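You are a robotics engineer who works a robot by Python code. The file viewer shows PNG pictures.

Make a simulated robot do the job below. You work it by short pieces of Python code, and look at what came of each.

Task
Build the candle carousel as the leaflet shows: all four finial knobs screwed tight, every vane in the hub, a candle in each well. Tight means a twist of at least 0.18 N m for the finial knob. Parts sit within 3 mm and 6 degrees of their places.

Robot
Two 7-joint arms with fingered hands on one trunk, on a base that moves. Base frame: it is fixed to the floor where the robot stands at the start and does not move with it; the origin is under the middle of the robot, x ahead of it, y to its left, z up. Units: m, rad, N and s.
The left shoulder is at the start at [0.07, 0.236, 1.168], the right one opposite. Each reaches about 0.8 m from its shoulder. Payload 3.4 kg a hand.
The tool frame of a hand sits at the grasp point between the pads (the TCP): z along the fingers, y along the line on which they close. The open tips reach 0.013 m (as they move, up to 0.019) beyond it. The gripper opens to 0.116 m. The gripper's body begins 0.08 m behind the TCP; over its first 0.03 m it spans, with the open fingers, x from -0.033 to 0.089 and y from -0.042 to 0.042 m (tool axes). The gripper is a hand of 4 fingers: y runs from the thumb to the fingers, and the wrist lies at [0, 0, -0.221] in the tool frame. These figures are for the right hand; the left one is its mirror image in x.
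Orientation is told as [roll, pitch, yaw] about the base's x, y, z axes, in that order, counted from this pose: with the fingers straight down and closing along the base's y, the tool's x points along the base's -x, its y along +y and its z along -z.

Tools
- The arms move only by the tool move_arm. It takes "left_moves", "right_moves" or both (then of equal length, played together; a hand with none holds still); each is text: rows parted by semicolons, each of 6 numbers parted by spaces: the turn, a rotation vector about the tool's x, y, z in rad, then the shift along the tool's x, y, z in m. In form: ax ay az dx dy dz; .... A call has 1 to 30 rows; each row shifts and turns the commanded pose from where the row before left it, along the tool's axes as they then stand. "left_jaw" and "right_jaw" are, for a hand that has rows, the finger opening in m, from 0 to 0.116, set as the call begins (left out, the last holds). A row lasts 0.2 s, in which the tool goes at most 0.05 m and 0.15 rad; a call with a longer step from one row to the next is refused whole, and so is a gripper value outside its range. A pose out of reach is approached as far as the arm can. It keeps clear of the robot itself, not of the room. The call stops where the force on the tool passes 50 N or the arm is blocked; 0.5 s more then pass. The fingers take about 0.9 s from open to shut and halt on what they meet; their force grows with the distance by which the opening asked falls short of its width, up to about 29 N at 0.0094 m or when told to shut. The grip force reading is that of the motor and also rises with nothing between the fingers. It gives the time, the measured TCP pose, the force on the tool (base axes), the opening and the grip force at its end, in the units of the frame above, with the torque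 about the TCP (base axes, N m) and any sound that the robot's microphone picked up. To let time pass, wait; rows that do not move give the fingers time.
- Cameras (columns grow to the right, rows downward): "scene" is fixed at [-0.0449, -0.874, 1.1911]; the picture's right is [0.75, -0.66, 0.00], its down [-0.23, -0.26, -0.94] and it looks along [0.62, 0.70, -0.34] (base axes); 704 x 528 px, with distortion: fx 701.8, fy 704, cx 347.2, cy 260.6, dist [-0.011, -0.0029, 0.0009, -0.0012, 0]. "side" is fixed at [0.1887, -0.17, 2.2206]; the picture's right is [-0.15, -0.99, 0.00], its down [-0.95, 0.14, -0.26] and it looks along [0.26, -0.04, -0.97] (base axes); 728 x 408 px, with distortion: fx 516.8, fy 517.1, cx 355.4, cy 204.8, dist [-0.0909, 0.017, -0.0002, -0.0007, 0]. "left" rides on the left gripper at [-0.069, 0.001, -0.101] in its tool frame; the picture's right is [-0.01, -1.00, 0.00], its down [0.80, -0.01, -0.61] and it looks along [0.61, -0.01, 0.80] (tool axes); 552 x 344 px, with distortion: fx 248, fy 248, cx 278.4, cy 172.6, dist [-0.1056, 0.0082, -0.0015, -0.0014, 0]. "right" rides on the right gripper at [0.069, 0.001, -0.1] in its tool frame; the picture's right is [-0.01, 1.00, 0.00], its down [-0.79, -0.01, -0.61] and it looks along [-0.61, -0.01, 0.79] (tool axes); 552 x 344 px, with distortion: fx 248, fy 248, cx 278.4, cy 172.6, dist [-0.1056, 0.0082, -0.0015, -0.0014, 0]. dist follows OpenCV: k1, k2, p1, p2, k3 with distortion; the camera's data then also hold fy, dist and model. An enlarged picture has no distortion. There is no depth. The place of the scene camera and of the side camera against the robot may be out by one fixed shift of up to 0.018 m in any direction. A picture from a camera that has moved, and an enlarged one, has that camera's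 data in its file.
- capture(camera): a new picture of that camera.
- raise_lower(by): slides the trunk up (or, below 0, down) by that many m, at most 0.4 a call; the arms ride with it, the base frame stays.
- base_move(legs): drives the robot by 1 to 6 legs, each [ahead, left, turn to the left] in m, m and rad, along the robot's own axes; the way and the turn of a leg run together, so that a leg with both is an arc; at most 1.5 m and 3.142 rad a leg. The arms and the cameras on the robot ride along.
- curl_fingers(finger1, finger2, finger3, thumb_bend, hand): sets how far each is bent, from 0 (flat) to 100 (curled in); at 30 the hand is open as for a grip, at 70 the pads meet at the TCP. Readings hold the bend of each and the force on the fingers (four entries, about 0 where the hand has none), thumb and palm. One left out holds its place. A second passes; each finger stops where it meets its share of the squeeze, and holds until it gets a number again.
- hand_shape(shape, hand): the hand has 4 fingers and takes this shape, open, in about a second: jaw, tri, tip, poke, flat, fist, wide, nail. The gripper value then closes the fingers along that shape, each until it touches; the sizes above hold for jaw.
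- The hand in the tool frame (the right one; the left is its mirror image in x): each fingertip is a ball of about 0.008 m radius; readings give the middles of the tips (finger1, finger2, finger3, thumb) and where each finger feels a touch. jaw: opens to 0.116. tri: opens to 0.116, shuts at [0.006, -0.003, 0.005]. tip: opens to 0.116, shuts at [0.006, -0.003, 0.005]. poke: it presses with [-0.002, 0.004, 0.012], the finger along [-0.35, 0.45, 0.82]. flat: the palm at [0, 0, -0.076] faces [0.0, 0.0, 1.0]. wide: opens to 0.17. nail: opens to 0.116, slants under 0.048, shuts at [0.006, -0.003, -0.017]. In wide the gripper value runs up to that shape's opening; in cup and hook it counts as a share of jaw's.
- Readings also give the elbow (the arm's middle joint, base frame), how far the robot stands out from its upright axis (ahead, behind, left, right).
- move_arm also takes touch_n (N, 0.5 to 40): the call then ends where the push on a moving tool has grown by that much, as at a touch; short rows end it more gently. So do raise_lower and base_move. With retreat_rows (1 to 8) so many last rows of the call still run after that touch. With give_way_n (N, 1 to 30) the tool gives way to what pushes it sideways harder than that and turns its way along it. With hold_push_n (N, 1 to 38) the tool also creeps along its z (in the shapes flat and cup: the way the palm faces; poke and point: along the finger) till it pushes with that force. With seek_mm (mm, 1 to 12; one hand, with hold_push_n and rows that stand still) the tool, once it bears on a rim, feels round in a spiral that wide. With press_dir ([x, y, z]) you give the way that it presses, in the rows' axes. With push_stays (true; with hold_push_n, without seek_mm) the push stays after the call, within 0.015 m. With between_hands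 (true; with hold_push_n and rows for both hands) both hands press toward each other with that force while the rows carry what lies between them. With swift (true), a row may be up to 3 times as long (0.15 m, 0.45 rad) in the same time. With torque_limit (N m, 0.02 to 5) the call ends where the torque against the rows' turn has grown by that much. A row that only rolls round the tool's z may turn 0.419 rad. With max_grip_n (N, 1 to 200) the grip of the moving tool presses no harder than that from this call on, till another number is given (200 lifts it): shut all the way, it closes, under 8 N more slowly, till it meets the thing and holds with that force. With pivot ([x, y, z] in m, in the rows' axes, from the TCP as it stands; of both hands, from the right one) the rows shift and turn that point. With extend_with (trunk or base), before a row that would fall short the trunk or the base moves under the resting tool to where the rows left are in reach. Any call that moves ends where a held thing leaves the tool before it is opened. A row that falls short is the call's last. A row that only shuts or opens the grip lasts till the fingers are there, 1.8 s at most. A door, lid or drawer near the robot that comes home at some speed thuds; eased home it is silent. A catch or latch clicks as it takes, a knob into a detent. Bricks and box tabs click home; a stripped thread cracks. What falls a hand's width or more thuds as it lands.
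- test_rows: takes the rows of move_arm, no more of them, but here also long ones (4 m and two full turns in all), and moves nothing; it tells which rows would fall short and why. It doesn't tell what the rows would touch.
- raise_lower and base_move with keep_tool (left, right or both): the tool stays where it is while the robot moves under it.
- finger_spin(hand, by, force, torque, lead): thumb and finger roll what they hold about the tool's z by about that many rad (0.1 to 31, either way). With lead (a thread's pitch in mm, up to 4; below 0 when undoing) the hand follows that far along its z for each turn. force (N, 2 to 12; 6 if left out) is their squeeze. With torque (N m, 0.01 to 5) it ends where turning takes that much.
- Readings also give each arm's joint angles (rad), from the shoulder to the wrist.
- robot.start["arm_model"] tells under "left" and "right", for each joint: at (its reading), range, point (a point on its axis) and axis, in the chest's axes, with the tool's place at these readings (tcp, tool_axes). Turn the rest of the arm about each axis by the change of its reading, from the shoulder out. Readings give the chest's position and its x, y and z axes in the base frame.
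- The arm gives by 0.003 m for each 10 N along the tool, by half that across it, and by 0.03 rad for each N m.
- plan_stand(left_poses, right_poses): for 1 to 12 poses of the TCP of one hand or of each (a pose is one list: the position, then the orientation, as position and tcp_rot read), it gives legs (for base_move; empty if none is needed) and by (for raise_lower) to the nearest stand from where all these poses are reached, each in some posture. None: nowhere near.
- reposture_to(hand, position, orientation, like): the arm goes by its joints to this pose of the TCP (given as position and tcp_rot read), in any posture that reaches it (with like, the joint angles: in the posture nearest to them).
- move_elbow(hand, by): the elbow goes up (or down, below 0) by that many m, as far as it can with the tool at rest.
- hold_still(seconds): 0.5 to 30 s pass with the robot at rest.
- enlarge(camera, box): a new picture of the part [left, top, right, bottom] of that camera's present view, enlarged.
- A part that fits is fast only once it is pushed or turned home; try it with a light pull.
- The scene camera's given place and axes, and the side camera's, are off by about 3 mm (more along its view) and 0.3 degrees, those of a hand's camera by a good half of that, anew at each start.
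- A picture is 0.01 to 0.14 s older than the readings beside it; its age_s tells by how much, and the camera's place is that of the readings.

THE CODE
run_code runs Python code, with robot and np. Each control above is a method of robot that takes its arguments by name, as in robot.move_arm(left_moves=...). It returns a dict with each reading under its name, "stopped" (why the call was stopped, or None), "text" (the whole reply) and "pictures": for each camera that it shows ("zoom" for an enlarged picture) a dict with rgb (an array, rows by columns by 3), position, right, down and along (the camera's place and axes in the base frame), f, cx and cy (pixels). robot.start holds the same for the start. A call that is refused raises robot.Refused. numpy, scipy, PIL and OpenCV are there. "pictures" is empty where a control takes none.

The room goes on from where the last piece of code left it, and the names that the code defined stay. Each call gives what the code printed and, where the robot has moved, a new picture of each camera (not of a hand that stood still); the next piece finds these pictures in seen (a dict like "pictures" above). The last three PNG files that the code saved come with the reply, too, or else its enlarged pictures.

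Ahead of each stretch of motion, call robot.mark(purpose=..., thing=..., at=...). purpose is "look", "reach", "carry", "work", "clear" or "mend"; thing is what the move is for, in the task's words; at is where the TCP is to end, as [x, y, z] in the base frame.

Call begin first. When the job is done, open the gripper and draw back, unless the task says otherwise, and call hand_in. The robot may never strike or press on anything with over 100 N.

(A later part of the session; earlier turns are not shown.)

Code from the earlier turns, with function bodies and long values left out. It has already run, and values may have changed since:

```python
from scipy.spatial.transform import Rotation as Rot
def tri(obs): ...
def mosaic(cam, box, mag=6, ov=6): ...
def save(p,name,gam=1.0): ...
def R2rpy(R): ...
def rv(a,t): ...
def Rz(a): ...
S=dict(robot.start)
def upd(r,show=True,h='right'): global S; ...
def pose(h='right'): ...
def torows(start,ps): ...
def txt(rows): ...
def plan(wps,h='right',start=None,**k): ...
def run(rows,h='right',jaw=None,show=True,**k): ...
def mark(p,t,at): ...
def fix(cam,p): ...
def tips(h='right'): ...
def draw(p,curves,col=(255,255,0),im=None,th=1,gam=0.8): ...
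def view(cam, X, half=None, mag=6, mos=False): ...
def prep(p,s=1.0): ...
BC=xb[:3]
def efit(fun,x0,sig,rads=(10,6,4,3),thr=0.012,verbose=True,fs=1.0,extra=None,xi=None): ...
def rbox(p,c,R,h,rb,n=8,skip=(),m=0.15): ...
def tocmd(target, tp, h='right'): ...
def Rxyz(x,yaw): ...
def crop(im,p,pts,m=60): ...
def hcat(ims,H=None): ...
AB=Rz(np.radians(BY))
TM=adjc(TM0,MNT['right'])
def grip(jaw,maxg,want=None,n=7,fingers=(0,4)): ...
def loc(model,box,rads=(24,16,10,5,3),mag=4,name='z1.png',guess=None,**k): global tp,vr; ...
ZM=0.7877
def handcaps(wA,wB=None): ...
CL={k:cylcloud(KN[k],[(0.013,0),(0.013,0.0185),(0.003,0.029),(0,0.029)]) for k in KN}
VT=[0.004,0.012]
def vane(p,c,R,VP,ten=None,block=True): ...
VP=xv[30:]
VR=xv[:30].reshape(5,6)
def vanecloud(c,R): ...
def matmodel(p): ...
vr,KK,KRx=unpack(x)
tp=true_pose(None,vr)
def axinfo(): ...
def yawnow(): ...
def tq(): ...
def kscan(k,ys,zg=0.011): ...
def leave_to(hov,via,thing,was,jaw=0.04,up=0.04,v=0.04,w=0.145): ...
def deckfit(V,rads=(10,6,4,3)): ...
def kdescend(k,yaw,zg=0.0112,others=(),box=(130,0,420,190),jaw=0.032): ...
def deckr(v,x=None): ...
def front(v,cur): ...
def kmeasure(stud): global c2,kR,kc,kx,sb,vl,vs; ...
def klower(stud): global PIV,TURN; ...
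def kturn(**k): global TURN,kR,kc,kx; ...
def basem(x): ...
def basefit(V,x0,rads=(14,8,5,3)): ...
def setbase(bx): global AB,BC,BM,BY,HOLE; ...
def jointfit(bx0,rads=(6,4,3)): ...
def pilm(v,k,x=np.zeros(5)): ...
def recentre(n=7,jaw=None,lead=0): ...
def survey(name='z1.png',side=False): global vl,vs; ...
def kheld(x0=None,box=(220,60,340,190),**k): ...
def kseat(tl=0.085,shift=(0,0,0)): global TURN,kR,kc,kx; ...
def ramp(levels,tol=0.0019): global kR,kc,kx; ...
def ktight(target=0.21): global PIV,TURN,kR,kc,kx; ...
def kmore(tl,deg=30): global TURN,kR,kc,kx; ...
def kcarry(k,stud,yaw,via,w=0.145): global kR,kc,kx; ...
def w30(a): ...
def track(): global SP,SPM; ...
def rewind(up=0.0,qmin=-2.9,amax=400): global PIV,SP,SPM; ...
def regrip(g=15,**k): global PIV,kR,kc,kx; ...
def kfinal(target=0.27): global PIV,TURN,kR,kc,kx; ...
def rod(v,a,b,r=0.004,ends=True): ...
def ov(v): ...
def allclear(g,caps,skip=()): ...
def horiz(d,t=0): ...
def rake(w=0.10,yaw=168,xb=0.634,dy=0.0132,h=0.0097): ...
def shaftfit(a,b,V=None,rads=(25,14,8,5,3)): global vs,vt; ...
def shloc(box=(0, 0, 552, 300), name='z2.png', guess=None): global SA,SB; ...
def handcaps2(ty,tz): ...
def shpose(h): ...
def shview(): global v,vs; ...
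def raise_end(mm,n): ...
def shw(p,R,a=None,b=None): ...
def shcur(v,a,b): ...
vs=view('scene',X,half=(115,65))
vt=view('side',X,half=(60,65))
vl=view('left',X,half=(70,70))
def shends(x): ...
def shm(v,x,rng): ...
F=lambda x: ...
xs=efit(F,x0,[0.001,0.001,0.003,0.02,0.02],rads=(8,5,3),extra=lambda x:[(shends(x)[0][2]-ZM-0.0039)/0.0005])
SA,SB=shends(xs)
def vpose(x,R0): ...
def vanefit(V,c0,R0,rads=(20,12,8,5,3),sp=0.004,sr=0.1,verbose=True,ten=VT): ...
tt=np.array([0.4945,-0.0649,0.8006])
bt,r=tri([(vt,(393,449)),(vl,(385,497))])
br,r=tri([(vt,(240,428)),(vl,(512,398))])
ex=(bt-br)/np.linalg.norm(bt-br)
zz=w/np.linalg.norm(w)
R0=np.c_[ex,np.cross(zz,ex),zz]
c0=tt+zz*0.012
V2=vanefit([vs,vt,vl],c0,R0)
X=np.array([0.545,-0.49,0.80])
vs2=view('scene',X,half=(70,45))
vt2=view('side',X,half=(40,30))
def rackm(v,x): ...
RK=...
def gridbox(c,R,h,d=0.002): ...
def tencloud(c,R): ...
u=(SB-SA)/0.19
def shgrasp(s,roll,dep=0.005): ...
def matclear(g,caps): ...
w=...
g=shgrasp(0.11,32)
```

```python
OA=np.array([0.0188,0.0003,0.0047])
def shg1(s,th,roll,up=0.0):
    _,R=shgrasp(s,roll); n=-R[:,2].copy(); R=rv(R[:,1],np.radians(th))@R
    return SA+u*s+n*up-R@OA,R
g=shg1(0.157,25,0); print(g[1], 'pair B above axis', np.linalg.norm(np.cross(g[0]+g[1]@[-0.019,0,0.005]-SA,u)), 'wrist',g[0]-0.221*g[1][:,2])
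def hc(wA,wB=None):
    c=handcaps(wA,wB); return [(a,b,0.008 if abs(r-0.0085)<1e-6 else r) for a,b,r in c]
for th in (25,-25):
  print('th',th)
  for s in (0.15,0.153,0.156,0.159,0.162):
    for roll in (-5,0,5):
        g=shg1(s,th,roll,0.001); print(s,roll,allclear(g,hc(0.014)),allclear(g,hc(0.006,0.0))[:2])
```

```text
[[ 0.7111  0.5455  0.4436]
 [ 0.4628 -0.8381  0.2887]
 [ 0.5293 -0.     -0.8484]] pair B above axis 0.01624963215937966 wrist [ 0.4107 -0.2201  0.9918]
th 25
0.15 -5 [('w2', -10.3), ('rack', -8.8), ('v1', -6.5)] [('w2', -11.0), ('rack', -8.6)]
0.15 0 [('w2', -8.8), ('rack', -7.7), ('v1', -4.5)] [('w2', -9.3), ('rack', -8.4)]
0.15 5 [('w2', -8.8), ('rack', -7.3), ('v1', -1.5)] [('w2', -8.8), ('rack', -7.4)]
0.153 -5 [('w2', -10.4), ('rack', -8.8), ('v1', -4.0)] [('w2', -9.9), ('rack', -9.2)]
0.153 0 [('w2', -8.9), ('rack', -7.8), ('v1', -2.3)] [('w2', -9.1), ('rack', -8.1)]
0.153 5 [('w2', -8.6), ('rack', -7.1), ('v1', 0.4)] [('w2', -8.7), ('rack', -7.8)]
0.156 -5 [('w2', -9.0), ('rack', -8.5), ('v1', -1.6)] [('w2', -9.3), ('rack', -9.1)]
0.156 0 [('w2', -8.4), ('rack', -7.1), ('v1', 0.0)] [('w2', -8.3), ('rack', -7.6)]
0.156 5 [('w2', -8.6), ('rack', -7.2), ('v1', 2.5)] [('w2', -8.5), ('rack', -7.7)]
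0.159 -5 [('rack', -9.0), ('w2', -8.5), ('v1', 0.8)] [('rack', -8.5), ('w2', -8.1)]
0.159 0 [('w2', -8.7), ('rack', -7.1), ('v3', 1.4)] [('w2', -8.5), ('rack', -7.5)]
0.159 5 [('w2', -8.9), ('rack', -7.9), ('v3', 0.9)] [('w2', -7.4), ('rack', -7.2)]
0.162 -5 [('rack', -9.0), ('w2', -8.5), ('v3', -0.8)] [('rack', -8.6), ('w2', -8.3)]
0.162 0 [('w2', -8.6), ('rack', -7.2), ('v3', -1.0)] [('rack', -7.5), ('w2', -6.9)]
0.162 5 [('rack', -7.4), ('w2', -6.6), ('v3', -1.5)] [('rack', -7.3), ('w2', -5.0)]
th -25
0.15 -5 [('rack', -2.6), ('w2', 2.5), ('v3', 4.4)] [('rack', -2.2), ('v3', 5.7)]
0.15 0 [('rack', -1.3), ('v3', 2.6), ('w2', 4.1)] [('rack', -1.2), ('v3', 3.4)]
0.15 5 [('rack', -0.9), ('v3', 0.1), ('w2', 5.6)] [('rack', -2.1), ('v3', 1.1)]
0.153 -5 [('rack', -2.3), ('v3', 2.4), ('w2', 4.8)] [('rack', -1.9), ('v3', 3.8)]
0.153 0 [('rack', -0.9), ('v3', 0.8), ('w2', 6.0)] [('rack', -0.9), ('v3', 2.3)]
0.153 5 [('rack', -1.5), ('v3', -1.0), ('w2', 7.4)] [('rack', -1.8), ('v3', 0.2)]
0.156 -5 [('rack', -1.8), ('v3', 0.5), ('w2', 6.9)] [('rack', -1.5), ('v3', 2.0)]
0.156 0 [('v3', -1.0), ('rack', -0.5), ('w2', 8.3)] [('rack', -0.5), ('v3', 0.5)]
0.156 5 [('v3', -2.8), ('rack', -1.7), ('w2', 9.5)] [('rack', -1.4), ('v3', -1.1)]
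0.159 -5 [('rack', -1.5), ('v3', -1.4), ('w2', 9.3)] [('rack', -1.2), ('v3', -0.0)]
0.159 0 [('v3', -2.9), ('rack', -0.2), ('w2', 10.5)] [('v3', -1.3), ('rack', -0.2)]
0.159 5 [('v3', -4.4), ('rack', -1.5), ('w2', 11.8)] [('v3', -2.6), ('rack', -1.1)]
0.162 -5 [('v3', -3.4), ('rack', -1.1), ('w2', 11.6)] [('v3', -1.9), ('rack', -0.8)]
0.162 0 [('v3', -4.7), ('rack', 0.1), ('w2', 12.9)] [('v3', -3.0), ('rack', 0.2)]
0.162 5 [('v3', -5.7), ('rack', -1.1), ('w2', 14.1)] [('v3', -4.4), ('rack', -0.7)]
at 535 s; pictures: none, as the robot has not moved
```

```python
def shframe(lo,az,sl):
    uu=np.array([np.cos(az)*np.cos(sl),np.sin(az)*np.cos(sl),np.sin(sl)]); y=np.array([np.sin(az),-np.cos(az),0]); return np.array(lo,float),np.c_[uu,y,np.cross(uu,y)]
F0=shframe(SA,xs[3],xs[4])
G1=shg1(0.152,-22,0,0.0015)
def carry(F,G,F0): dR=F[1]@F0[1].T; return (F[0]+dR@(G[0]-F0[0]),dR@G[1])
def dragframes(F0,az0,sl0,n=16):
    azf=np.radians(50); slf=np.radians(13.2); uf=np.array([np.cos(azf),np.sin(azf),0]); com=np.array([0.524,-0.141,RK[2]+0.004])
    edge=com-uf*((com[1]+0.158)/np.sin(azf)); se=0.095-(com[1]+0.158)/np.sin(azf)
    Ff=shframe([0,0,0],azf,slf); lof=edge+[0,0,0.0003]-Ff[1][:,0]*se
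    out=[]
    for t in np.linspace(0,1,n+1)[1:]:
        k=min(1,t/0.25); k=k*k*(3-2*k); ka=1-(1-t)**2
        lo=F0[0]+(lof-F0[0])*t; lo[2]=F0[0][2]
        out.append(shframe(lo,az0+(azf-az0)*ka,sl0+(slf-sl0)*min(1,t/0.22)))
    for t in np.linspace(0,1,6)[1:]:
        f=shframe([0,0,0],azf,slf*(1-t)); out.append((edge+[0,0,0.0003]-f[1][:,0]*se,f[1]))
    return out
FR=dragframes(F0,xs[3],xs[4])
for F in [F0]+FR:
    g=carry(F,G1,F0); print(np.round(F[0],4),np.round(g[0],4),allclear(g,hc(0.006,0.0))[:2],allclear(F,[(np.array([0.002,0,0]),np.array([0.188,0,0]),0.004)]))
p,R=pose(); hov=(G1[0]-0.03*F0[1][:,2],G1[1])
rows=plan([(hov[0]+[0.01,0,0.07],hov[1],0.04),hov],v=0.04,w=0.14); print(len(rows))
ps=[G1]+[carry(F,G1,F0) for F in FR[3::4]+FR[-1:]]
print(robot.test_rows(right_moves=txt(rows+torows(hov,ps)))['text'])
print(allclear(hov,hc(0.014)))
```

```text
[ 0.3938 -0.2315  0.7912] [ 0.5057 -0.1583  0.8205] [('rack', -0.6), ('v3', 3.7)] [('v1', -0.1), ('v3', 0.1), ('rack', 0.3)]
[ 0.3982 -0.2303  0.7912] [ 0.5066 -0.1537  0.8246] [('rack', 4.1), ('v3', 5.5)] [('v1', -0.5), ('rack', 3.0), ('v3', 5.0)]
[ 0.4026 -0.2291  0.7912] [ 0.5075 -0.1496  0.8287] [('v3', 7.2), ('rack', 8.7)] [('v1', -0.7), ('rack', 5.4), ('v3', 10.2)]
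[ 0.407  -0.2279  0.7912] [ 0.5084 -0.1459  0.8328] [('v3', 8.8), ('rack', 13.4)] [('v1', -0.5), ('rack', 7.6), ('w2', 10.5)]
[ 0.4114 -0.2267  0.7912] [ 0.5099 -0.1422  0.8349] [('v3', 8.9), ('rack', 15.7)] [('v1', 0.2), ('rack', 8.1), ('w2', 9.8)]
[ 0.4158 -0.2255  0.7912] [ 0.512  -0.1385  0.8349] [('v3', 8.0), ('rack', 15.7)] [('v1', 1.4), ('rack', 7.0), ('w2', 9.7)]
[ 0.4202 -0.2243  0.7912] [ 0.5143 -0.1349  0.8349] [('v3', 8.2), ('rack', 15.7)] [('v1', 2.6), ('rack', 6.1), ('w2', 9.8)]
[ 0.4246 -0.2231  0.7912] [ 0.5167 -0.1317  0.8349] [('v3', 9.4), ('rack', 15.8)] [('v1', 4.2), ('rack', 5.2), ('w2', 10.4)]
[ 0.429  -0.2219  0.7912] [ 0.5193 -0.1287  0.8349] [('v3', 11.2), ('rack', 16.2)] [('rack', 4.5), ('v1', 6.4), ('w2', 11.4)]
[ 0.4334 -0.2207  0.7912] [ 0.5221 -0.126   0.8349] [('v3', 13.5), ('rack', 16.9)] [('rack', 3.8), ('v1', 8.5), ('w2', 12.6)]
[ 0.4378 -0.2195  0.7912] [ 0.525  -0.1234  0.8349] [('v3', 16.0), ('rack', 18.0)] [('rack', 3.2), ('v1', 10.7), ('w2', 14.2)]
[ 0.4422 -0.2183  0.7912] [ 0.5282 -0.1211  0.8349] [('v3', 18.2), ('rack', 19.1)] [('rack', 2.6), ('v1', 12.8), ('w2', 16.0)]
[ 0.4466 -0.2171  0.7912] [ 0.5316 -0.119   0.8349] [('v3', 17.2), ('rack', 20.3)] [('rack', 2.1), ('v1', 14.9), ('w2', 18.1)]
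[ 0.451  -0.2159  0.7912] [ 0.5352 -0.1172  0.8349] [('v3', 14.6), ('rack', 21.5)] [('rack', 1.6), ('v3', 16.5), ('v1', 17.0)]
[ 0.4554 -0.2147  0.7912] [ 0.539  -0.1155  0.8349] [('v3', 12.3), ('rack', 21.5)] [('rack', 1.1), ('v3', 14.5), ('v1', 19.1)]
[ 0.4598 -0.2135  0.7912] [ 0.5431 -0.114   0.8349] [('v3', 10.7), ('rack', 21.5)] [('rack', 0.8), ('v3', 12.3), ('v1', 21.3)]
[ 0.4642 -0.2123  0.7912] [ 0.5474 -0.1127  0.8349] [('v3', 9.9), ('rack', 21.5)] [('rack', 0.4), ('v3', 9.8), ('v1', 23.4)]
[ 0.4637 -0.2128  0.7943] [ 0.5481 -0.1118  0.8319] [('v3', 8.3), ('rack', 19.5)] [('rack', 0.3), ('v3', 9.8), ('v1', 20.6)]
[ 0.4634 -0.2132  0.7976] [ 0.5488 -0.111   0.8292] [('v3', 6.9), ('rack', 17.6)] [('rack', 0.3), ('v3', 9.7), ('v1', 17.6)]
[ 0.4631 -0.2135  0.8009] [ 0.5494 -0.1103  0.8263] [('v3', 5.7), ('rack', 15.7)] [('rack', 0.3), ('v3', 9.7), ('v1', 14.7)]
[ 0.463  -0.2137  0.8043] [ 0.5499 -0.1097  0.8234] [('v3', 4.6), ('rack', 13.7)] [('rack', 0.3), ('v3', 9.7), ('v1', 11.9)]
[ 0.4629 -0.2138  0.8076] [ 0.5503 -0.1091  0.8205] [('v3', 3.8), ('rack', 11.7)] [('rack', 0.3), ('v1', 9.4), ('v3', 9.6)]
21
right hand would fall short: row 11, 12, 13, 14, 15, 16, 17, 18, 19, 20, 21, 22, 23, 24, 25, 26, 27, 28 (row 11: joint 3, 6 at its end (1 is at the shoulder); short by 0.01 m and 0.122 rad; the last pose is in reach with the trunk moved by -0.1 m; with extend_with the robot looks for a place from which the rows are in reach)
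right fingertips at the last pose, as now bent (base frame): [[0.348, -0.222, 1.07], [0.367, -0.242, 1.096], [0.362, -0.236, 1.104], [0.343, -0.217, 1.077]]
[('v3', 23.1), ('w2', 28.1), ('rack', 29.2)]
at 535 s; pictures: scene, side
```

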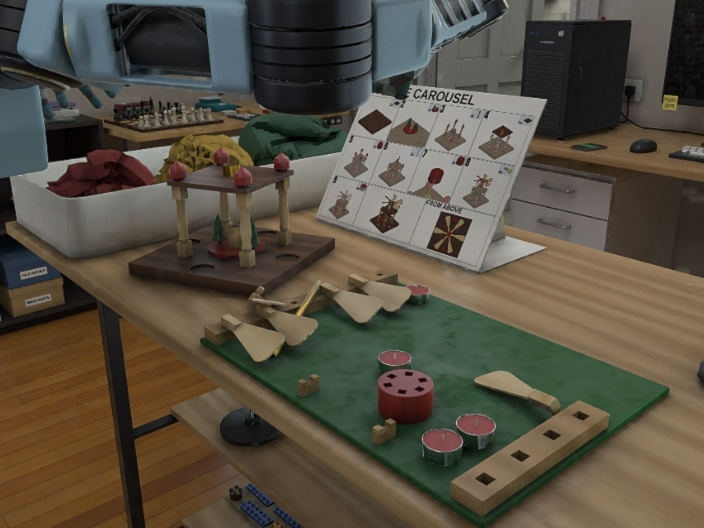

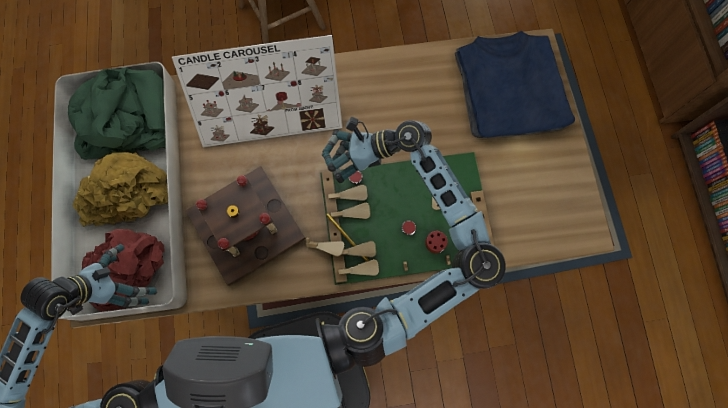

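```python
OB=np.array([-0.0190,0.0003,0.0047])
def shg1(s,th,roll,up=0.0):
    _,R=shgrasp(s,roll); n=-R[:,2].copy(); R=rv(R[:,1],np.radians(th))@R
    return SA+u*s+n*up-R@OB,R
for th in (20,23):
  for s in (0.147,0.15,0.153,0.156):
    for roll in (0,5):
        g=shg1(s,th,roll,0.0015); print(th,s,roll,allclear(g,hc(0.014)),allclear(g,hc(0.0,0.006))[:2])
G1=shg1(0.153,22,0,0.0015)
for F in ([F0]+FR)[::2]:
    g=carry(F,G1,F0); print(np.round(g[0],4),allclear(g,hc(0.0,0.006))[:2])
p,R=pose(); hov=(G1[0]-0.03*F0[1][:,2],G1[1])
rows=plan([(hov[0]+[0.02,0,0.07],hov[1],0.04),hov],v=0.04,w=0.14); print(len(rows))
ps=[G1]+[carry(F,G1,F0) for F in FR[3::4]+FR[-1:]]
print(robot.test_rows(right_moves=txt(rows+torows(hov,ps)))['text'])
print(allclear(hov,hc(0.014)), [np.round(q[0]-0.221*q[1][:,2],3) for q in ps])
```

```text
20 0.147 0 [('rack', -1.0), ('v3', 3.4), ('w2', 16.8)] [('rack', -1.0), ('v3', 3.3)]
20 0.147 5 [('rack', 0.3), ('v3', 2.2), ('w2', 18.9)] [('rack', -1.3), ('v3', 2.8)]
20 0.15 0 [('rack', -0.7), ('v3', 3.8), ('w2', 19.0)] [('rack', -0.7), ('v3', 3.6)]
20 0.15 5 [('rack', -0.4), ('v3', 2.4), ('w2', 21.0)] [('rack', -1.5), ('v3', 2.8)]
20 0.153 0 [('rack', -0.4), ('v3', 4.1), ('w2', 21.2)] [('rack', -0.3), ('v3', 4.3)]
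20 0.153 5 [('rack', -0.9), ('v3', 3.0), ('w2', 23.2)] [('rack', -1.3), ('v3', 3.3)]
20 0.156 0 [('rack', 0.0), ('v3', 3.8), ('w2', 23.4)] [('rack', 0.1), ('v3', 4.9)]
20 0.156 5 [('rack', -1.1), ('v3', 3.1), ('w2', 25.4)] [('rack', -0.9), ('v3', 4.0)]
23 0.147 0 [('rack', -1.0), ('v3', 5.2), ('w2', 16.0)] [('rack', -1.0), ('v3', 5.0)]
23 0.147 5 [('rack', 0.3), ('v3', 4.0), ('w2', 18.1)] [('rack', -1.3), ('v3', 4.4)]
23 0.15 0 [('rack', -0.7), ('v3', 5.6), ('w2', 18.2)] [('rack', -0.7), ('v3', 5.4)]
23 0.15 5 [('rack', -0.4), ('v3', 4.2), ('w2', 20.2)] [('rack', -1.5), ('v3', 4.6)]
23 0.153 0 [('rack', -0.4), ('v3', 5.8), ('w2', 20.4)] [('rack', -0.3), ('v3', 5.8)]
23 0.153 5 [('rack', -0.9), ('v3', 4.7), ('w2', 22.4)] [('rack', -1.2), ('v3', 5.1)]
23 0.156 0 [('rack', 0.0), ('v3', 4.0), ('w2', 22.6)] [('rack', 0.1), ('v3', 6.0)]
23 0.156 5 [('rack', -1.1), ('v3', 3.4), ('w2', 24.6)] [('rack', -0.9), ('v3', 5.4)]
[ 0.5328 -0.1407  0.8245] [('rack', -0.3), ('v3', 5.3)]
[ 0.5331 -0.1303  0.8347] [('v3', 7.4), ('rack', 9.0)]
[ 0.534  -0.1217  0.8424] [('v3', 8.5), ('rack', 16.0)]
[ 0.5373 -0.1132  0.8424] [('v3', 8.4), ('rack', 16.0)]
[ 0.5414 -0.106   0.8424] [('v3', 11.0), ('rack', 16.6)]
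[ 0.5464 -0.1001  0.8424] [('v3', 14.6), ('rack', 18.6)]
[ 0.5524 -0.0952  0.8424] [('v3', 17.5), ('rack', 21.0)]
[ 0.5595 -0.0913  0.8424] [('v3', 20.5), ('rack', 23.4)]
[ 0.5677 -0.0884  0.8424] [('v3', 25.2), ('rack', 25.3)]
[ 0.5695 -0.0863  0.8337] [('rack', 20.7), ('v3', 23.0)]
[ 0.5708 -0.0848  0.825 ] [('rack', 16.4), ('v4', 20.6)]
16
right hand would fall short: row 12, 13, 14, 15, 16, 17, 18, 19, 20, 21, 22, 23 (row 12: joint 3, 6 at its end (1 is at the shoulder); short by 0.008 m and 0.052 rad; another posture of the arm reaches the last pose; with extend_with the robot looks for a place from which the rows are in reach)
right fingertips at the last pose, as now bent (base frame): [[0.358, -0.203, 1.061], [0.352, -0.235, 1.081], [0.347, -0.229, 1.088], [0.352, -0.197, 1.068]]
[('v3', 22.8), ('rack', 29.4), ('w2', 39.8)] [array([ 0.443, -0.199,  1.018]), array([ 0.437, -0.204,  1.023]), array([ 0.453, -0.197,  1.023]), array([ 0.469, -0.191,  1.023]), array([ 0.486, -0.186,  1.023]), array([ 0.512, -0.155,  1.026]), array([ 0.518, -0.148,  1.026])]
at 535 s; pictures: scene, side
```

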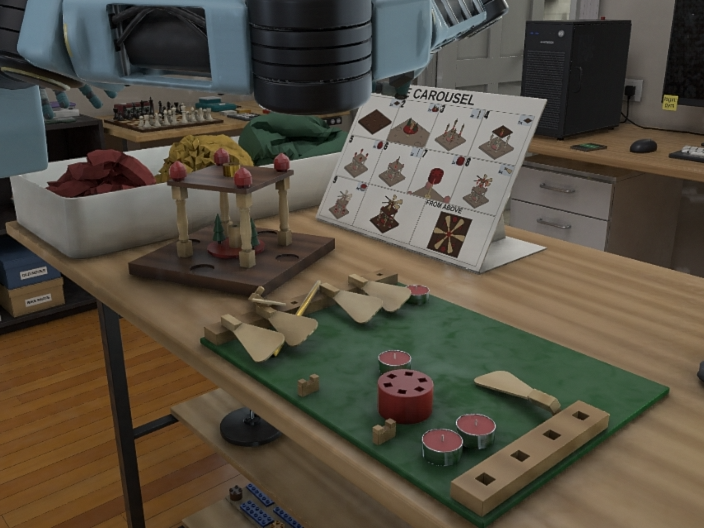

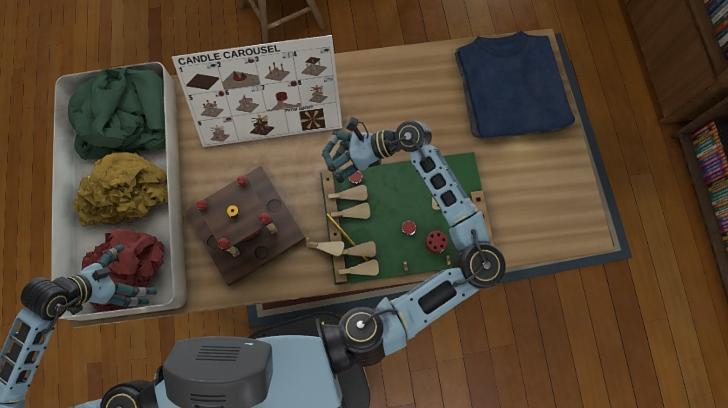

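```python
G1=shg1(0.155,22,0,0.0012)
hov=(G1[0]-0.03*F0[1][:,2],G1[1])
ps=[G1]+[carry(F,G1,F0) for F in FR[3::4]+FR[-1:]]
for via in ([0.58,-0.16,0.92],[0.60,-0.18,0.90],[0.56,-0.15,0.90]):
    rows=plan([(np.array(via),hov[1],0.04),hov],v=0.04,w=0.14)
    print(via,len(rows),robot.test_rows(right_moves=txt(rows+torows(hov,ps)))['text'][:300])
print(robot.start['arm_model']['right'])
```

```text
[0.58, -0.16, 0.92] 16 right hand would fall short: row 12, 13, 14, 15, 16, 17, 18, 19, 20, 21, 22, 23 (row 12: joint 3, 6 at its end (1 is at the shoulder); short by 0.006 m and 0.052 rad; another posture of the arm reaches the last pose; with extend_with the robot looks for a place from which the rows are in reach)
righ
[0.6, -0.18, 0.9] 16 right hand would fall short: row 12, 13, 14, 15, 16, 17, 18, 19, 20, 21, 22, 23 (row 12: joint 3, 6 at its end (1 is at the shoulder); short by 0.01 m and 0.07 rad; another posture of the arm reaches the last pose; with extend_with the robot looks for a place from which the rows are in reach)
right 
[0.56, -0.15, 0.9] 15 right hand would fall short: row 12, 13, 14, 15, 16, 17, 18, 19, 20, 21, 22 (row 12: joint 3, 6 at its end (1 is at the shoulder); short by 0.021 m and 0.14 rad; another posture of the arm reaches the last pose; with extend_with the robot looks for a place from which the rows are in reach)
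right fin
{'at': [0.78051, 2.14937, -0.53128, 2.34049, -1.05732, 1.51913, 1.96437], 'range': [[-1.15192, 2.96706], [-0.40143, 2.56563], [-2.56563, 2.56563], [0.03491, 2.51327], [-2.86234, 2.86234], [-2.00713, 2.00713], [-3.00197, 3.00197]], 'point': [[0.0676, -0.1676, 0.0005], [0.0676, -0.2345, 0.0006], [0.0359, -0.3031, 0.0325], [-0.0118, -0.4712, 0.1157], [0.088, -0.4567, 0.125], [0.2783, -0.3775, 0.1148], [0.2785, -0.3777, 0.0598]], 'axis': [[0.0, -1.0, 0.0014], [-0.709, -0.001, -0.7052], [-0.3856, -0.8367, 0.3889], [-0.1498, 0.4726, 0.8684], [0.9221, 0.3836, -0.0498], [-0.3843, 0.9232, -0.003], [0.0029, -0.0021, -1.0]], 'slides': [False, False, False, False, False, False, False], 'tcp': [0.279, -0.378, -0.1066], 'tool_axes': [[-1.0, -0.0009, -0.0029], [-0.0009, 1.0, -0.0021], [0.0029, -0.0021, -1.0]]}
at 535 s; pictures: scene, side
```

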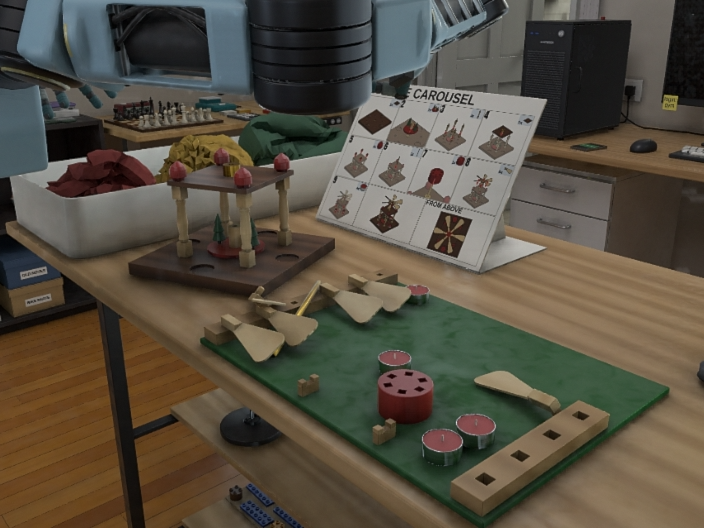

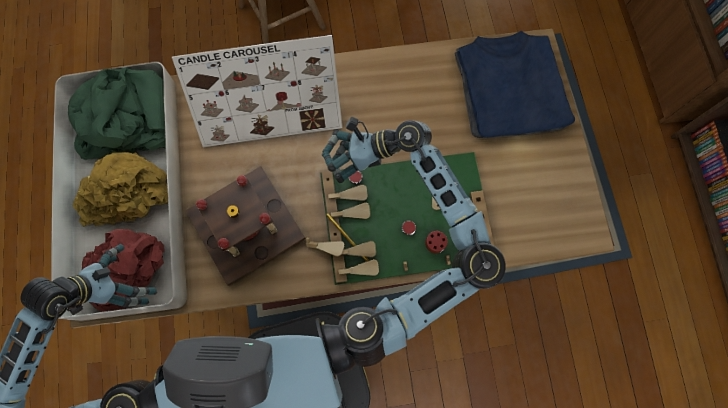

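```python
print(R0, TM)
c=robot.capture(camera='right')['pictures']['right']; print(c['position'],c['along'],c['right'])
p,R=pose(); print(p+R@TM['position'],R@TM['along'],R@TM['right'])
```

```text
[[-0.3394 -0.5165 -0.7862]
 [-0.8979  0.427   0.107 ]
 [ 0.2804  0.7422 -0.6087]] {'position': array([ 0.0693,  0.001 , -0.1005]), 'right': array([-0.0114,  0.9999,  0.0009]), 'down': array([-0.794 , -0.0085, -0.6078]), 'along': array([-0.6078, -0.0077,  0.7941])}
[ 0.6348 -0.2047  1.197 ] [-0.2353  0.495  -0.8364] [ 0.8926 -0.2306 -0.3875]
[ 0.516  -0.2169  1.1163] [ 0.7763  0.6033 -0.1826] [ 0.5833 -0.5779  0.5707]
at 535 s; pictures: none, as the robot has not moved
```

```python
R0=np.diag([-1.,1,-1])
import types, dis
def gnames(co):
    out={i.argval for i in dis.get_instructions(co) if i.opname in('LOAD_GLOBAL',)}
    for k in co.co_consts:
        if isinstance(k,types.CodeType): out|=gnames(k)
    return out
G_=globals(); use={}
for n_,f_ in list(G_.items()):
    if isinstance(f_,types.FunctionType) and f_.__globals__ is G_:
        for k_ in gnames(f_.__code__):
            if k_ in G_ and not callable(G_[k_]) and not isinstance(G_[k_],types.ModuleType): use.setdefault(k_,[]).append(n_)
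print({k:v[:4] for k,v in use.items()})
p,R=pose(); print(p+R@TM['position'],R@TM['along'])
for via in ([0.555,-0.14,0.92],):
    rows=plan([(np.array(via),hov[1],0.04),hov],v=0.04,w=0.14)
    print(via,len(rows),robot.test_rows(right_moves=txt(rows+torows(hov,ps)))['text'][:500])
```

```text
{'robot': ['zoom', 'mosaic', 'test', 'run'], 'Z': ['zoom'], 'SZ': ['mosaic', 'view'], 'Os': ['res'], 'vs': ['res', 'showp', 'meas_pillar', 'pscore'], 'rad': ['res'], 'Or': ['res'], 'x0': ['res'], 'sig': ['res'], 'SC': ['U'], 'A0': ['OZ', 'ZA', 'TT_'], 'R0': ['rpy2R', 'R2rpy', 'down'], 'AM': ['fk', 'ik'], 'LOG': ['upd'], 'S': ['rep', 'pose', 'tips', 'pull'], 'VIEW': ['addobs', 'BA'], 'OB': ['addobs', 'BA', 'shg1'], 'PT': ['BA', 'basecurves'], 'cams': ['BA'], 'CX': ['BA', 'fix', 'f'], 'AV': ['BA'], 'MNT': ['BA', 'fix', 'f'], 'BC': ['basecurves', 'basemodel', 'look_base', 'meas_pillar'], 'BY': ['basecurves', 'basemodel', 'showp', 'pil_to'], 'VIS': ['efit', 'vis'], 'VLP': ['look_base', 'kstate', 'kmeasure', 'survey'], 'BM': ['look_base', 'look3', 'showp', 'kmeasure'], 'ev': ['fun', 'funv'], 'TM': ['true_pose', 'intool', 'loc'], 'HOLE': ['carry_pillar', 'showp', 'pil_to', 'meas_pillar'], 'RB': ['carry_pillar'], 'vr': ['showp', 'meas_pillar', 'pscore', 'refit'], 'PP': ['showp', 'meas_pillar', 'pscore', 'refit'], 'vl': ['showp', 'meas_pillar', 'pscore', 'refit'], 'tp': ['pil_to', 'meas_pillar', 'prep_report', 'refit'], 'AB': ['pil_to', 'prep_report', 'deck_to'], 'TEN': ['meas_pillar', 'insert_pillar', 'prep_report', 'pscore'], 'RK': ['to_pillar', 'take_pillar', 'dragframes'], 'PIL': ['to_pillar', 'over_pillar', 'take_pillar'], 'DM': ['over_pillar'], 'DP': ['deckm', 'deckr'], 'STUD': ['showd', 'kto', 'studfit', 'deckr'], 'V': ['showd'], 'SC_': ['deck_to'], 'sR1': ['U1'], 'A1': ['TT_'], 'VP':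 ['vanecloud', 'matmodel', 'km', 'ov'], 'CL': ['kclear', 'kdetail', 'kscan', 'allclear'], 'tab': ['kclear', 'kdetail'], 'KN': ['kclear', 'kdetail', 'matmodel', 'kpose'], 'ez': ['matmodel', 'km'], 'KP': ['matmodel', 'km'], 'CAN': ['matmodel', 'ov'], 'HM': ['matmodel'], 'VR': ['matmodel', 'km', 'ov'], 'GONE': ['matmodel', 'deckr', 'kscan', 'kcarry'], 'KR': ['kfit', 'kloc', 'kheld', 'kworld'], 'vr0': ['unpack'], 'ZM': ['unpack', 'rake', 'shaftfit', 'shloc'], 'KY': ['kloc'], 'kc': ['kto', 'kmeasure'], 'SB': ['ov', 'rake', 'shloc', 'shpose'], 'x': ['ov'], 'SA': ['ov', 'shloc', 'shpose', 'shgrasp'], 'DK': ['deckr', 'deckfit', 'klower'], 'PIV': ['axinfo', 'rewind', 'stroke', 'tighten'], 'SPM': ['rewind', 'track'], 'TC': ['rewind', 'regrip', 'recentre'], 'kx': ['rewind', 'kcarry', 'kmeasure', 'kturn'], 'SP': ['rewind', 'regrip', 'track'], 'c2': ['kmeasure', 'klower'], 'sb': ['kmeasure', 'klower'], 'kR': ['kmeasure'], 'TURN': ['kturn', 'kfinal', 'kseat', 'ktight'], 'BC0': ['basem', 'setbase'], 'BM0': ['basem'], 'BY0': ['setbase'], 'HOLE0': ['setbase'], 'vt': ['jointfit', 'shaftfit'], 'bx': ['survey'], 'v': ['shview'], 'PV': ['raise_end'], 'SHb': ['shw'], 'SHa': ['shw'], 'u': ['shgrasp', 'shg1']}
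[ 0.6358 -0.2054  1.1983] [-0.2374  0.4955 -0.8355]
[0.555, -0.14, 0.92] 11 every row is in reach
right fingertips at the last pose, as now bent (base frame): [[0.581, -0.079, 0.846], [0.56, -0.106, 0.831], [0.551, -0.099, 0.831], [0.574, -0.072, 0.845]]
at 535 s; pictures: scene, side
```

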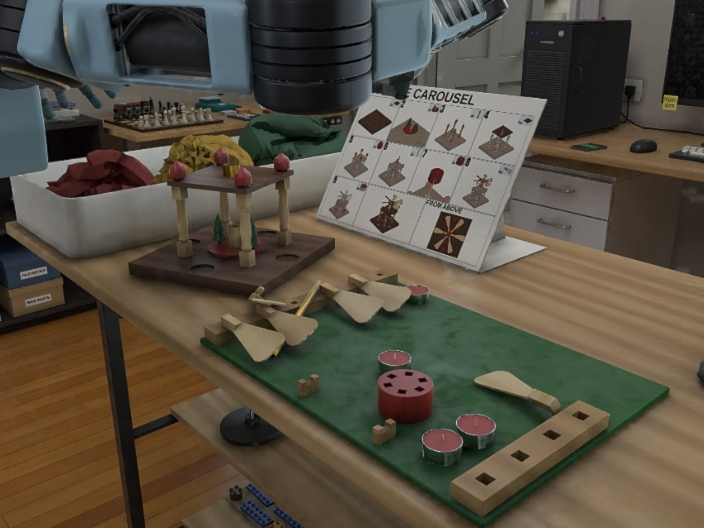

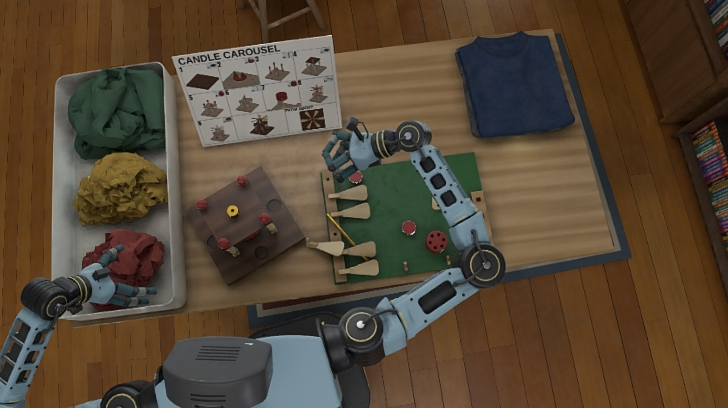

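```python
def rpy2R(r): return Rot.from_euler('xyz',r).as_matrix()@np.diag([-1.,1,-1])
def R2rpy(R): return Rot.from_matrix(R@np.diag([-1.,1,-1])).as_euler('xyz')
def down(yaw): return Rz(np.radians(yaw))@np.diag([-1.,1,-1])
mark('mend','shaft',hov[0])
upd(robot.hand_shape(shape='jaw',hand='right'))
rows=plan([(np.array([0.545,-0.14,0.92]),hov[1],0.04),(hov[0]+[0.001,0.001,0.002],hov[1])],v=0.04,w=0.14)
run(rows,jaw=0.015); tips()
def matm(v): return front(v,matmodel(v)+rackm(v,RK)+vane(v,*V2,VP,VT))
loc(matm,(60,20,500,310),rads=(20,12,7,4,3),mag=3,name=None)
save(draw(vr,matm(vr)+shcur(vr,SA+u*0.1,SB)),'z1.png')
```

```text
t 535.8 stop: None | p [0.6092, -0.1398, 1.0987] rpy [ -41.6   55.  -140.3] F [-0.1, 0.0, 0.4] M [-0.03, -0.05, -0.01] w 0.1131 g 0.0
t 538.5 stop: None | p [0.5319, -0.1431, 0.8567] rpy [  -0.3   28.8 -146.4] F [-1.0, -0.2, -0.2] M [0.0, -0.01, -0.01] w 0.0134 g 0.1
   >> right joints allow a turn about the tool's z of: [3.84, -1.92]
tips tool [[0.0191, 0.0159, 0.0048], [-0.0196, 0.0161, 0.006], [-0.0188, -0.0162, 0.0051], [0.0188, -0.0153, 0.0048]] forces [0.0, 0.0, 0.1, 0.0, 0.0, 0.0]
fit n 243 med|r| 0.45 inl 0.86 x [-0.0024 -0.0008 -0.0018 -0.005  -0.0017 -0.0001] sd [0.0002 0.0003 0.0001 0.0015 0.0012 0.0005]
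true-read [-1.5263  1.1527 -2.2145]
at 539 s; pictures: scene, right, side, z1.png
```

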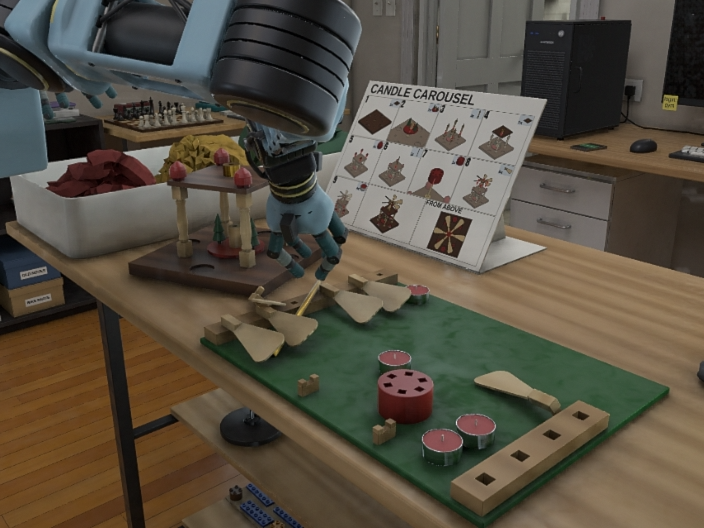

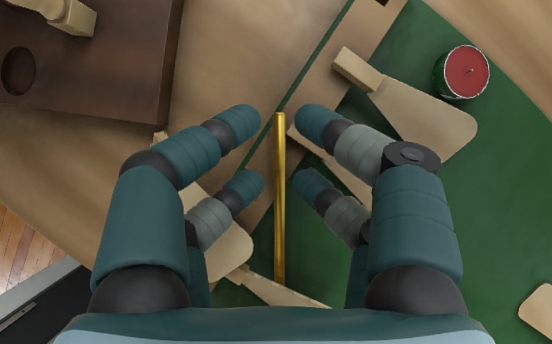

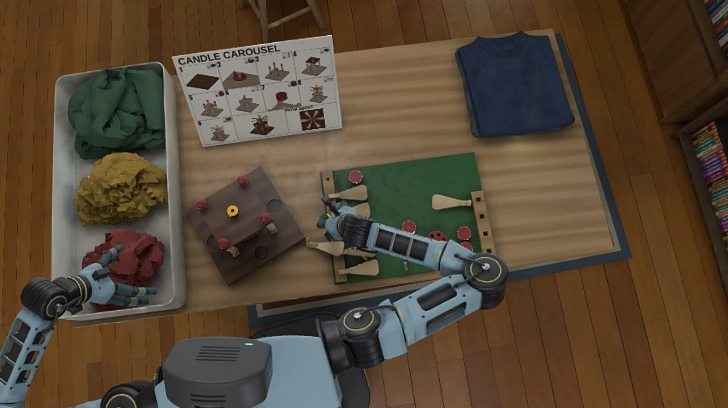

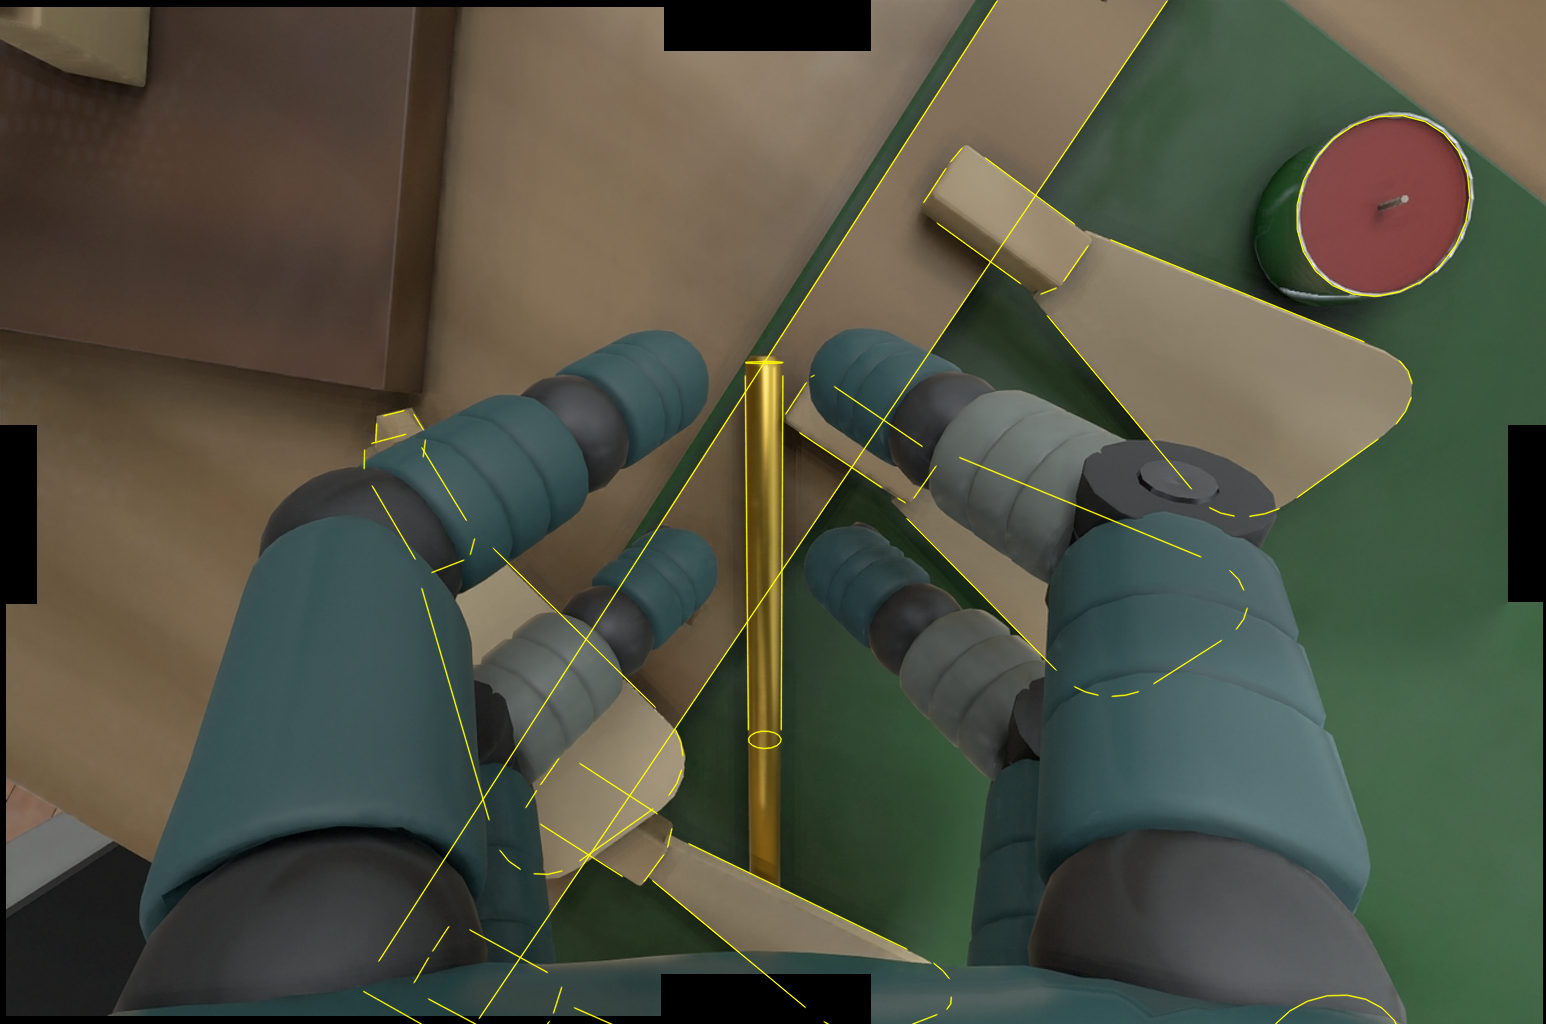

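```python
g=tocmd(G1,tp); n_=-F0[1][:,2]
rows=plan([(g[0]+n_*0.016,g[1],0.006),(g[0]+n_*0.004,g[1])],v=0.012,w=0.1,ease=1); print(len(rows))
run(rows); tips()
loc(matm,(60,20,500,310),rads=(12,7,4,3),mag=3,name=None)
print('B rel shaft (along,lat,down)',np.round(1000*(tp[0]+tp[1]@OB-F0[0])@F0[1],1))
save(draw(vr,matm(vr)+shcur(vr,SA+u*0.1,SB))[200:800,400:1150],'z1.png')
```

```text
4
t 539.8 stop: None | p [0.5347, -0.14, 0.8315] rpy [  -0.5   29.1 -147.1] F [0.5, -0.3, 0.0] M [0.01, -0.04, 0.01] w 0.0134 g 0.1
   >> right joints allow a turn about the tool's z of: [3.84, -2.094]
tips tool [[0.0191, 0.0159, 0.0048], [-0.0196, 0.0161, 0.006], [-0.0188, -0.0162, 0.0051], [0.0188, -0.0153, 0.0048]] forces [0.0, 0.1, 0.0, 0.1, 0.1, 0.1]
fit n 140 med|r| 0.9 inl 0.69 x [-0.001   0.0005 -0.     -0.0053 -0.0003 -0.0045] sd [0.0003 0.0004 0.0002 0.0024 0.0021 0.0007]
true-read [ 1.6459  1.313  -0.3402]
B rel shaft (along,lat,down) [157.9   0.2  -7.6]
at 540 s; pictures: scene, right, side, z1.png
```

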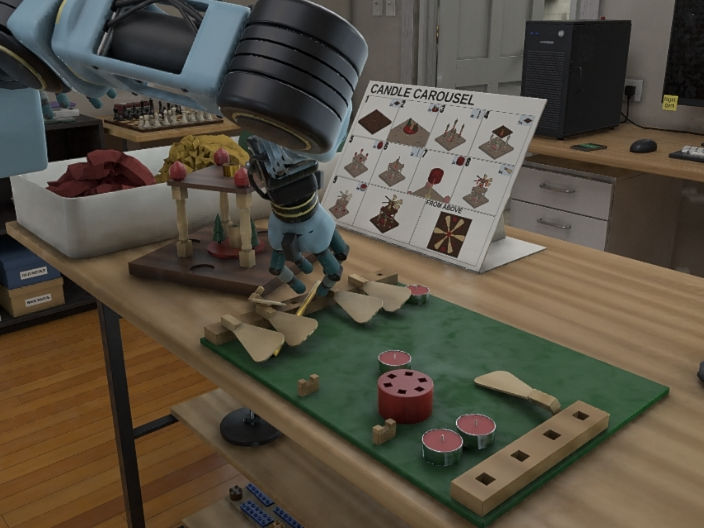

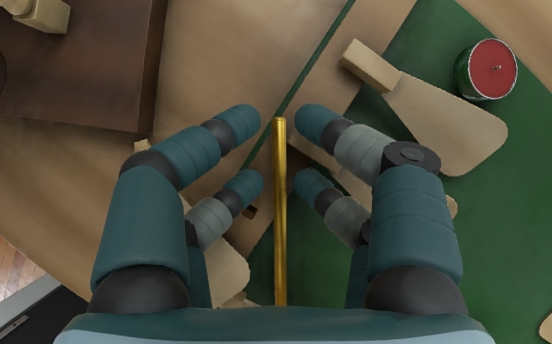

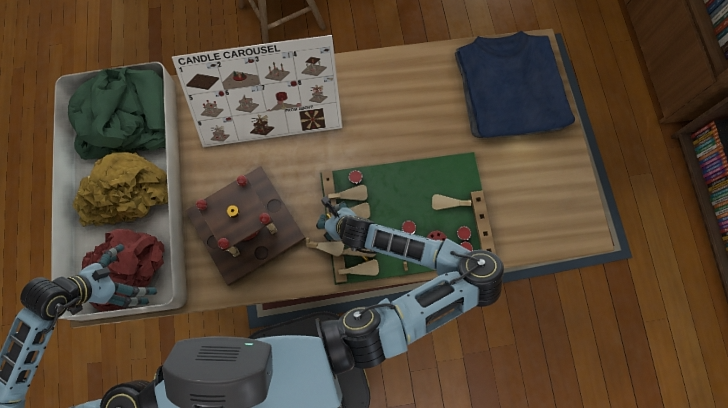

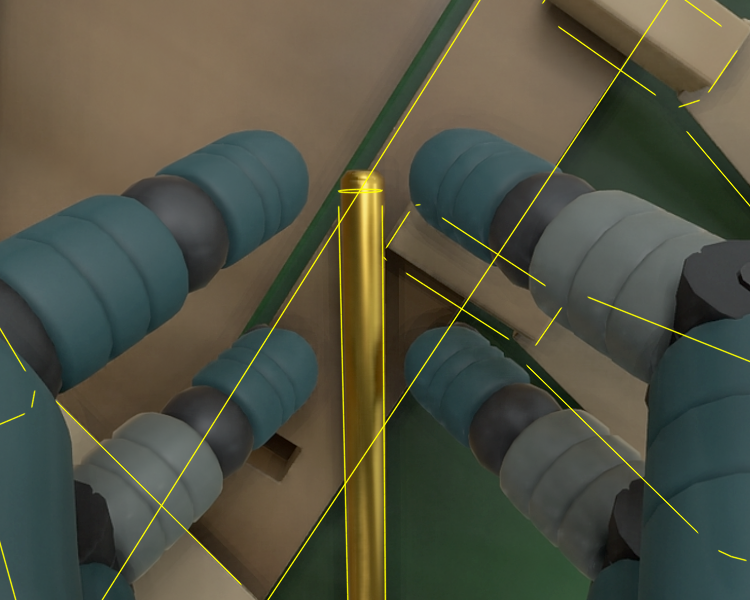

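```python
p,R=pose()
loc(matm,(60,20,500,310),rads=(16,10,6,4,3),mag=3,name=None,guess=(p+[-0.0015,0.0011,-0.0022],R))
print('B rel shaft (along,lat,down)',np.round(1000*(tp[0]+tp[1]@OB-F0[0])@F0[1],1))
save(draw(vr,matm(vr)+shcur(vr,SA+u*0.1,SB))[100:800,400:1500],'z1.png')
```

```text
fit n 203 med|r| 0.47 inl 0.86 x [ 0.0009  0.0002 -0.0002 -0.0067 -0.0018 -0.0022] sd [0.0002 0.0002 0.0001 0.0015 0.0015 0.0006]
true-read [-0.4272  0.5105 -2.4251]
B rel shaft (along,lat,down) [155.4  -0.2  -5.8]
at 540 s; pictures: z1.png
```

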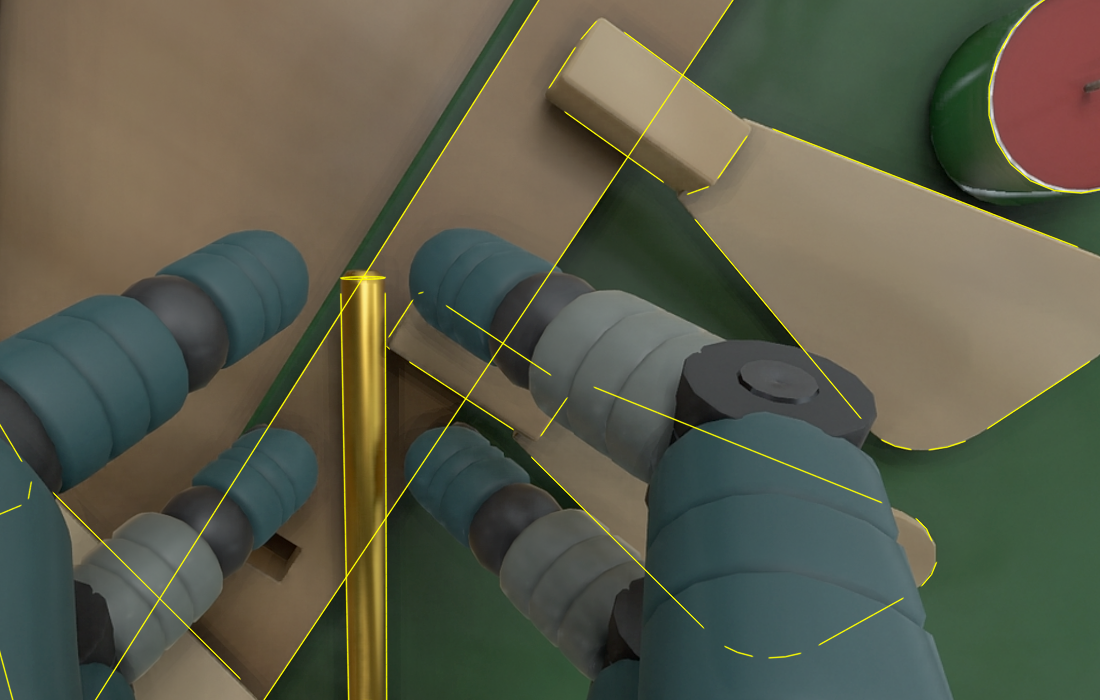

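```python
p,R=pose(); off=tp[0]-p
run(torows((p,R),[(p-n_*0.0055*k/4,R) for k in range(1,5)]),touch_n=2.5); tips()
p,R=pose(); loc(matm,(60,20,500,310),rads=(10,6,4,3),mag=3,name=None,guess=(p+off,R))
print('B rel shaft (along,lat,down)',np.round(1000*(tp[0]+tp[1]@OB-F0[0])@F0[1],1))
d=(tp[0]+tp[1]@OB-F0[0])@F0[1]
if d[2]>-0.0026:
    grip(0.0,10,want=5,fingers=(1,2)); print(S.get('right_touch'),S.get('right_mean force'))
v=fix('right',mosaic('right',[200,90,360,260],mag=5)); save((255*(v['rgb']/255.)**0.7).astype(np.uint8),'z1.png')
```

```text
t 541.3 stop: stopped in row 4 (right hand): the force on the tool changed by as much as was asked; the commanded pose now lies on the row's line, as far along as the tool got | p [0.5348, -0.1389, 0.8278] rpy [  -0.5   29.1 -147.1] F [0.0, -0.1, 0.8] M [0.01, 0.03, -0.01] w 0.0135 g 0.0
   >> right joints allow a turn about the tool's z of: [3.84, -2.094] / stopped in row 4 (right hand): the force on the tool changed by as much as was asked; the commanded pose now lies on the row's line, as far along as the tool got
tips tool [[0.0191, 0.0159, 0.0048], [-0.0196, 0.0161, 0.006], [-0.0193, -0.0139, 0.0048], [0.0188, -0.0153, 0.0048]] forces [0.0, 0.0, 1.7, 0.1, 0.0, 0.1]
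fit n 192 med|r| 0.48 inl 0.83 x [-0.0004 -0.0001  0.0001 -0.0041 -0.0033 -0.0007] sd [0.0002 0.0002 0.0001 0.0014 0.0016 0.0005]
true-read [-0.4527 -0.0385 -2.3859]
B rel shaft (along,lat,down) [155.4  -0.6  -2. ]
t 545.8 stop: None | p [0.5353, -0.1389, 0.828] rpy [  -0.3   29.  -147.1] F [-0.3, 0.0, 1.6] M [-0.01, 0.04, -0.01] w 0.0001 g 4.9
tips tool [[0.0193, 0.0059, 0.005], [-0.0189, 0.009, 0.0043], [-0.0189, -0.0083, 0.0038], [0.0191, -0.0052, 0.0045]] forces [0.1, 5.5, 5.1, 0.0, 0.0, 0.0]
[None, [-0.02, 0.0046, 0.0074], [-0.0204, -0.0032, 0.0073], None] [-0.27, -0.41, 1.72]
at 546 s; pictures: scene, right, side, z1.png
```

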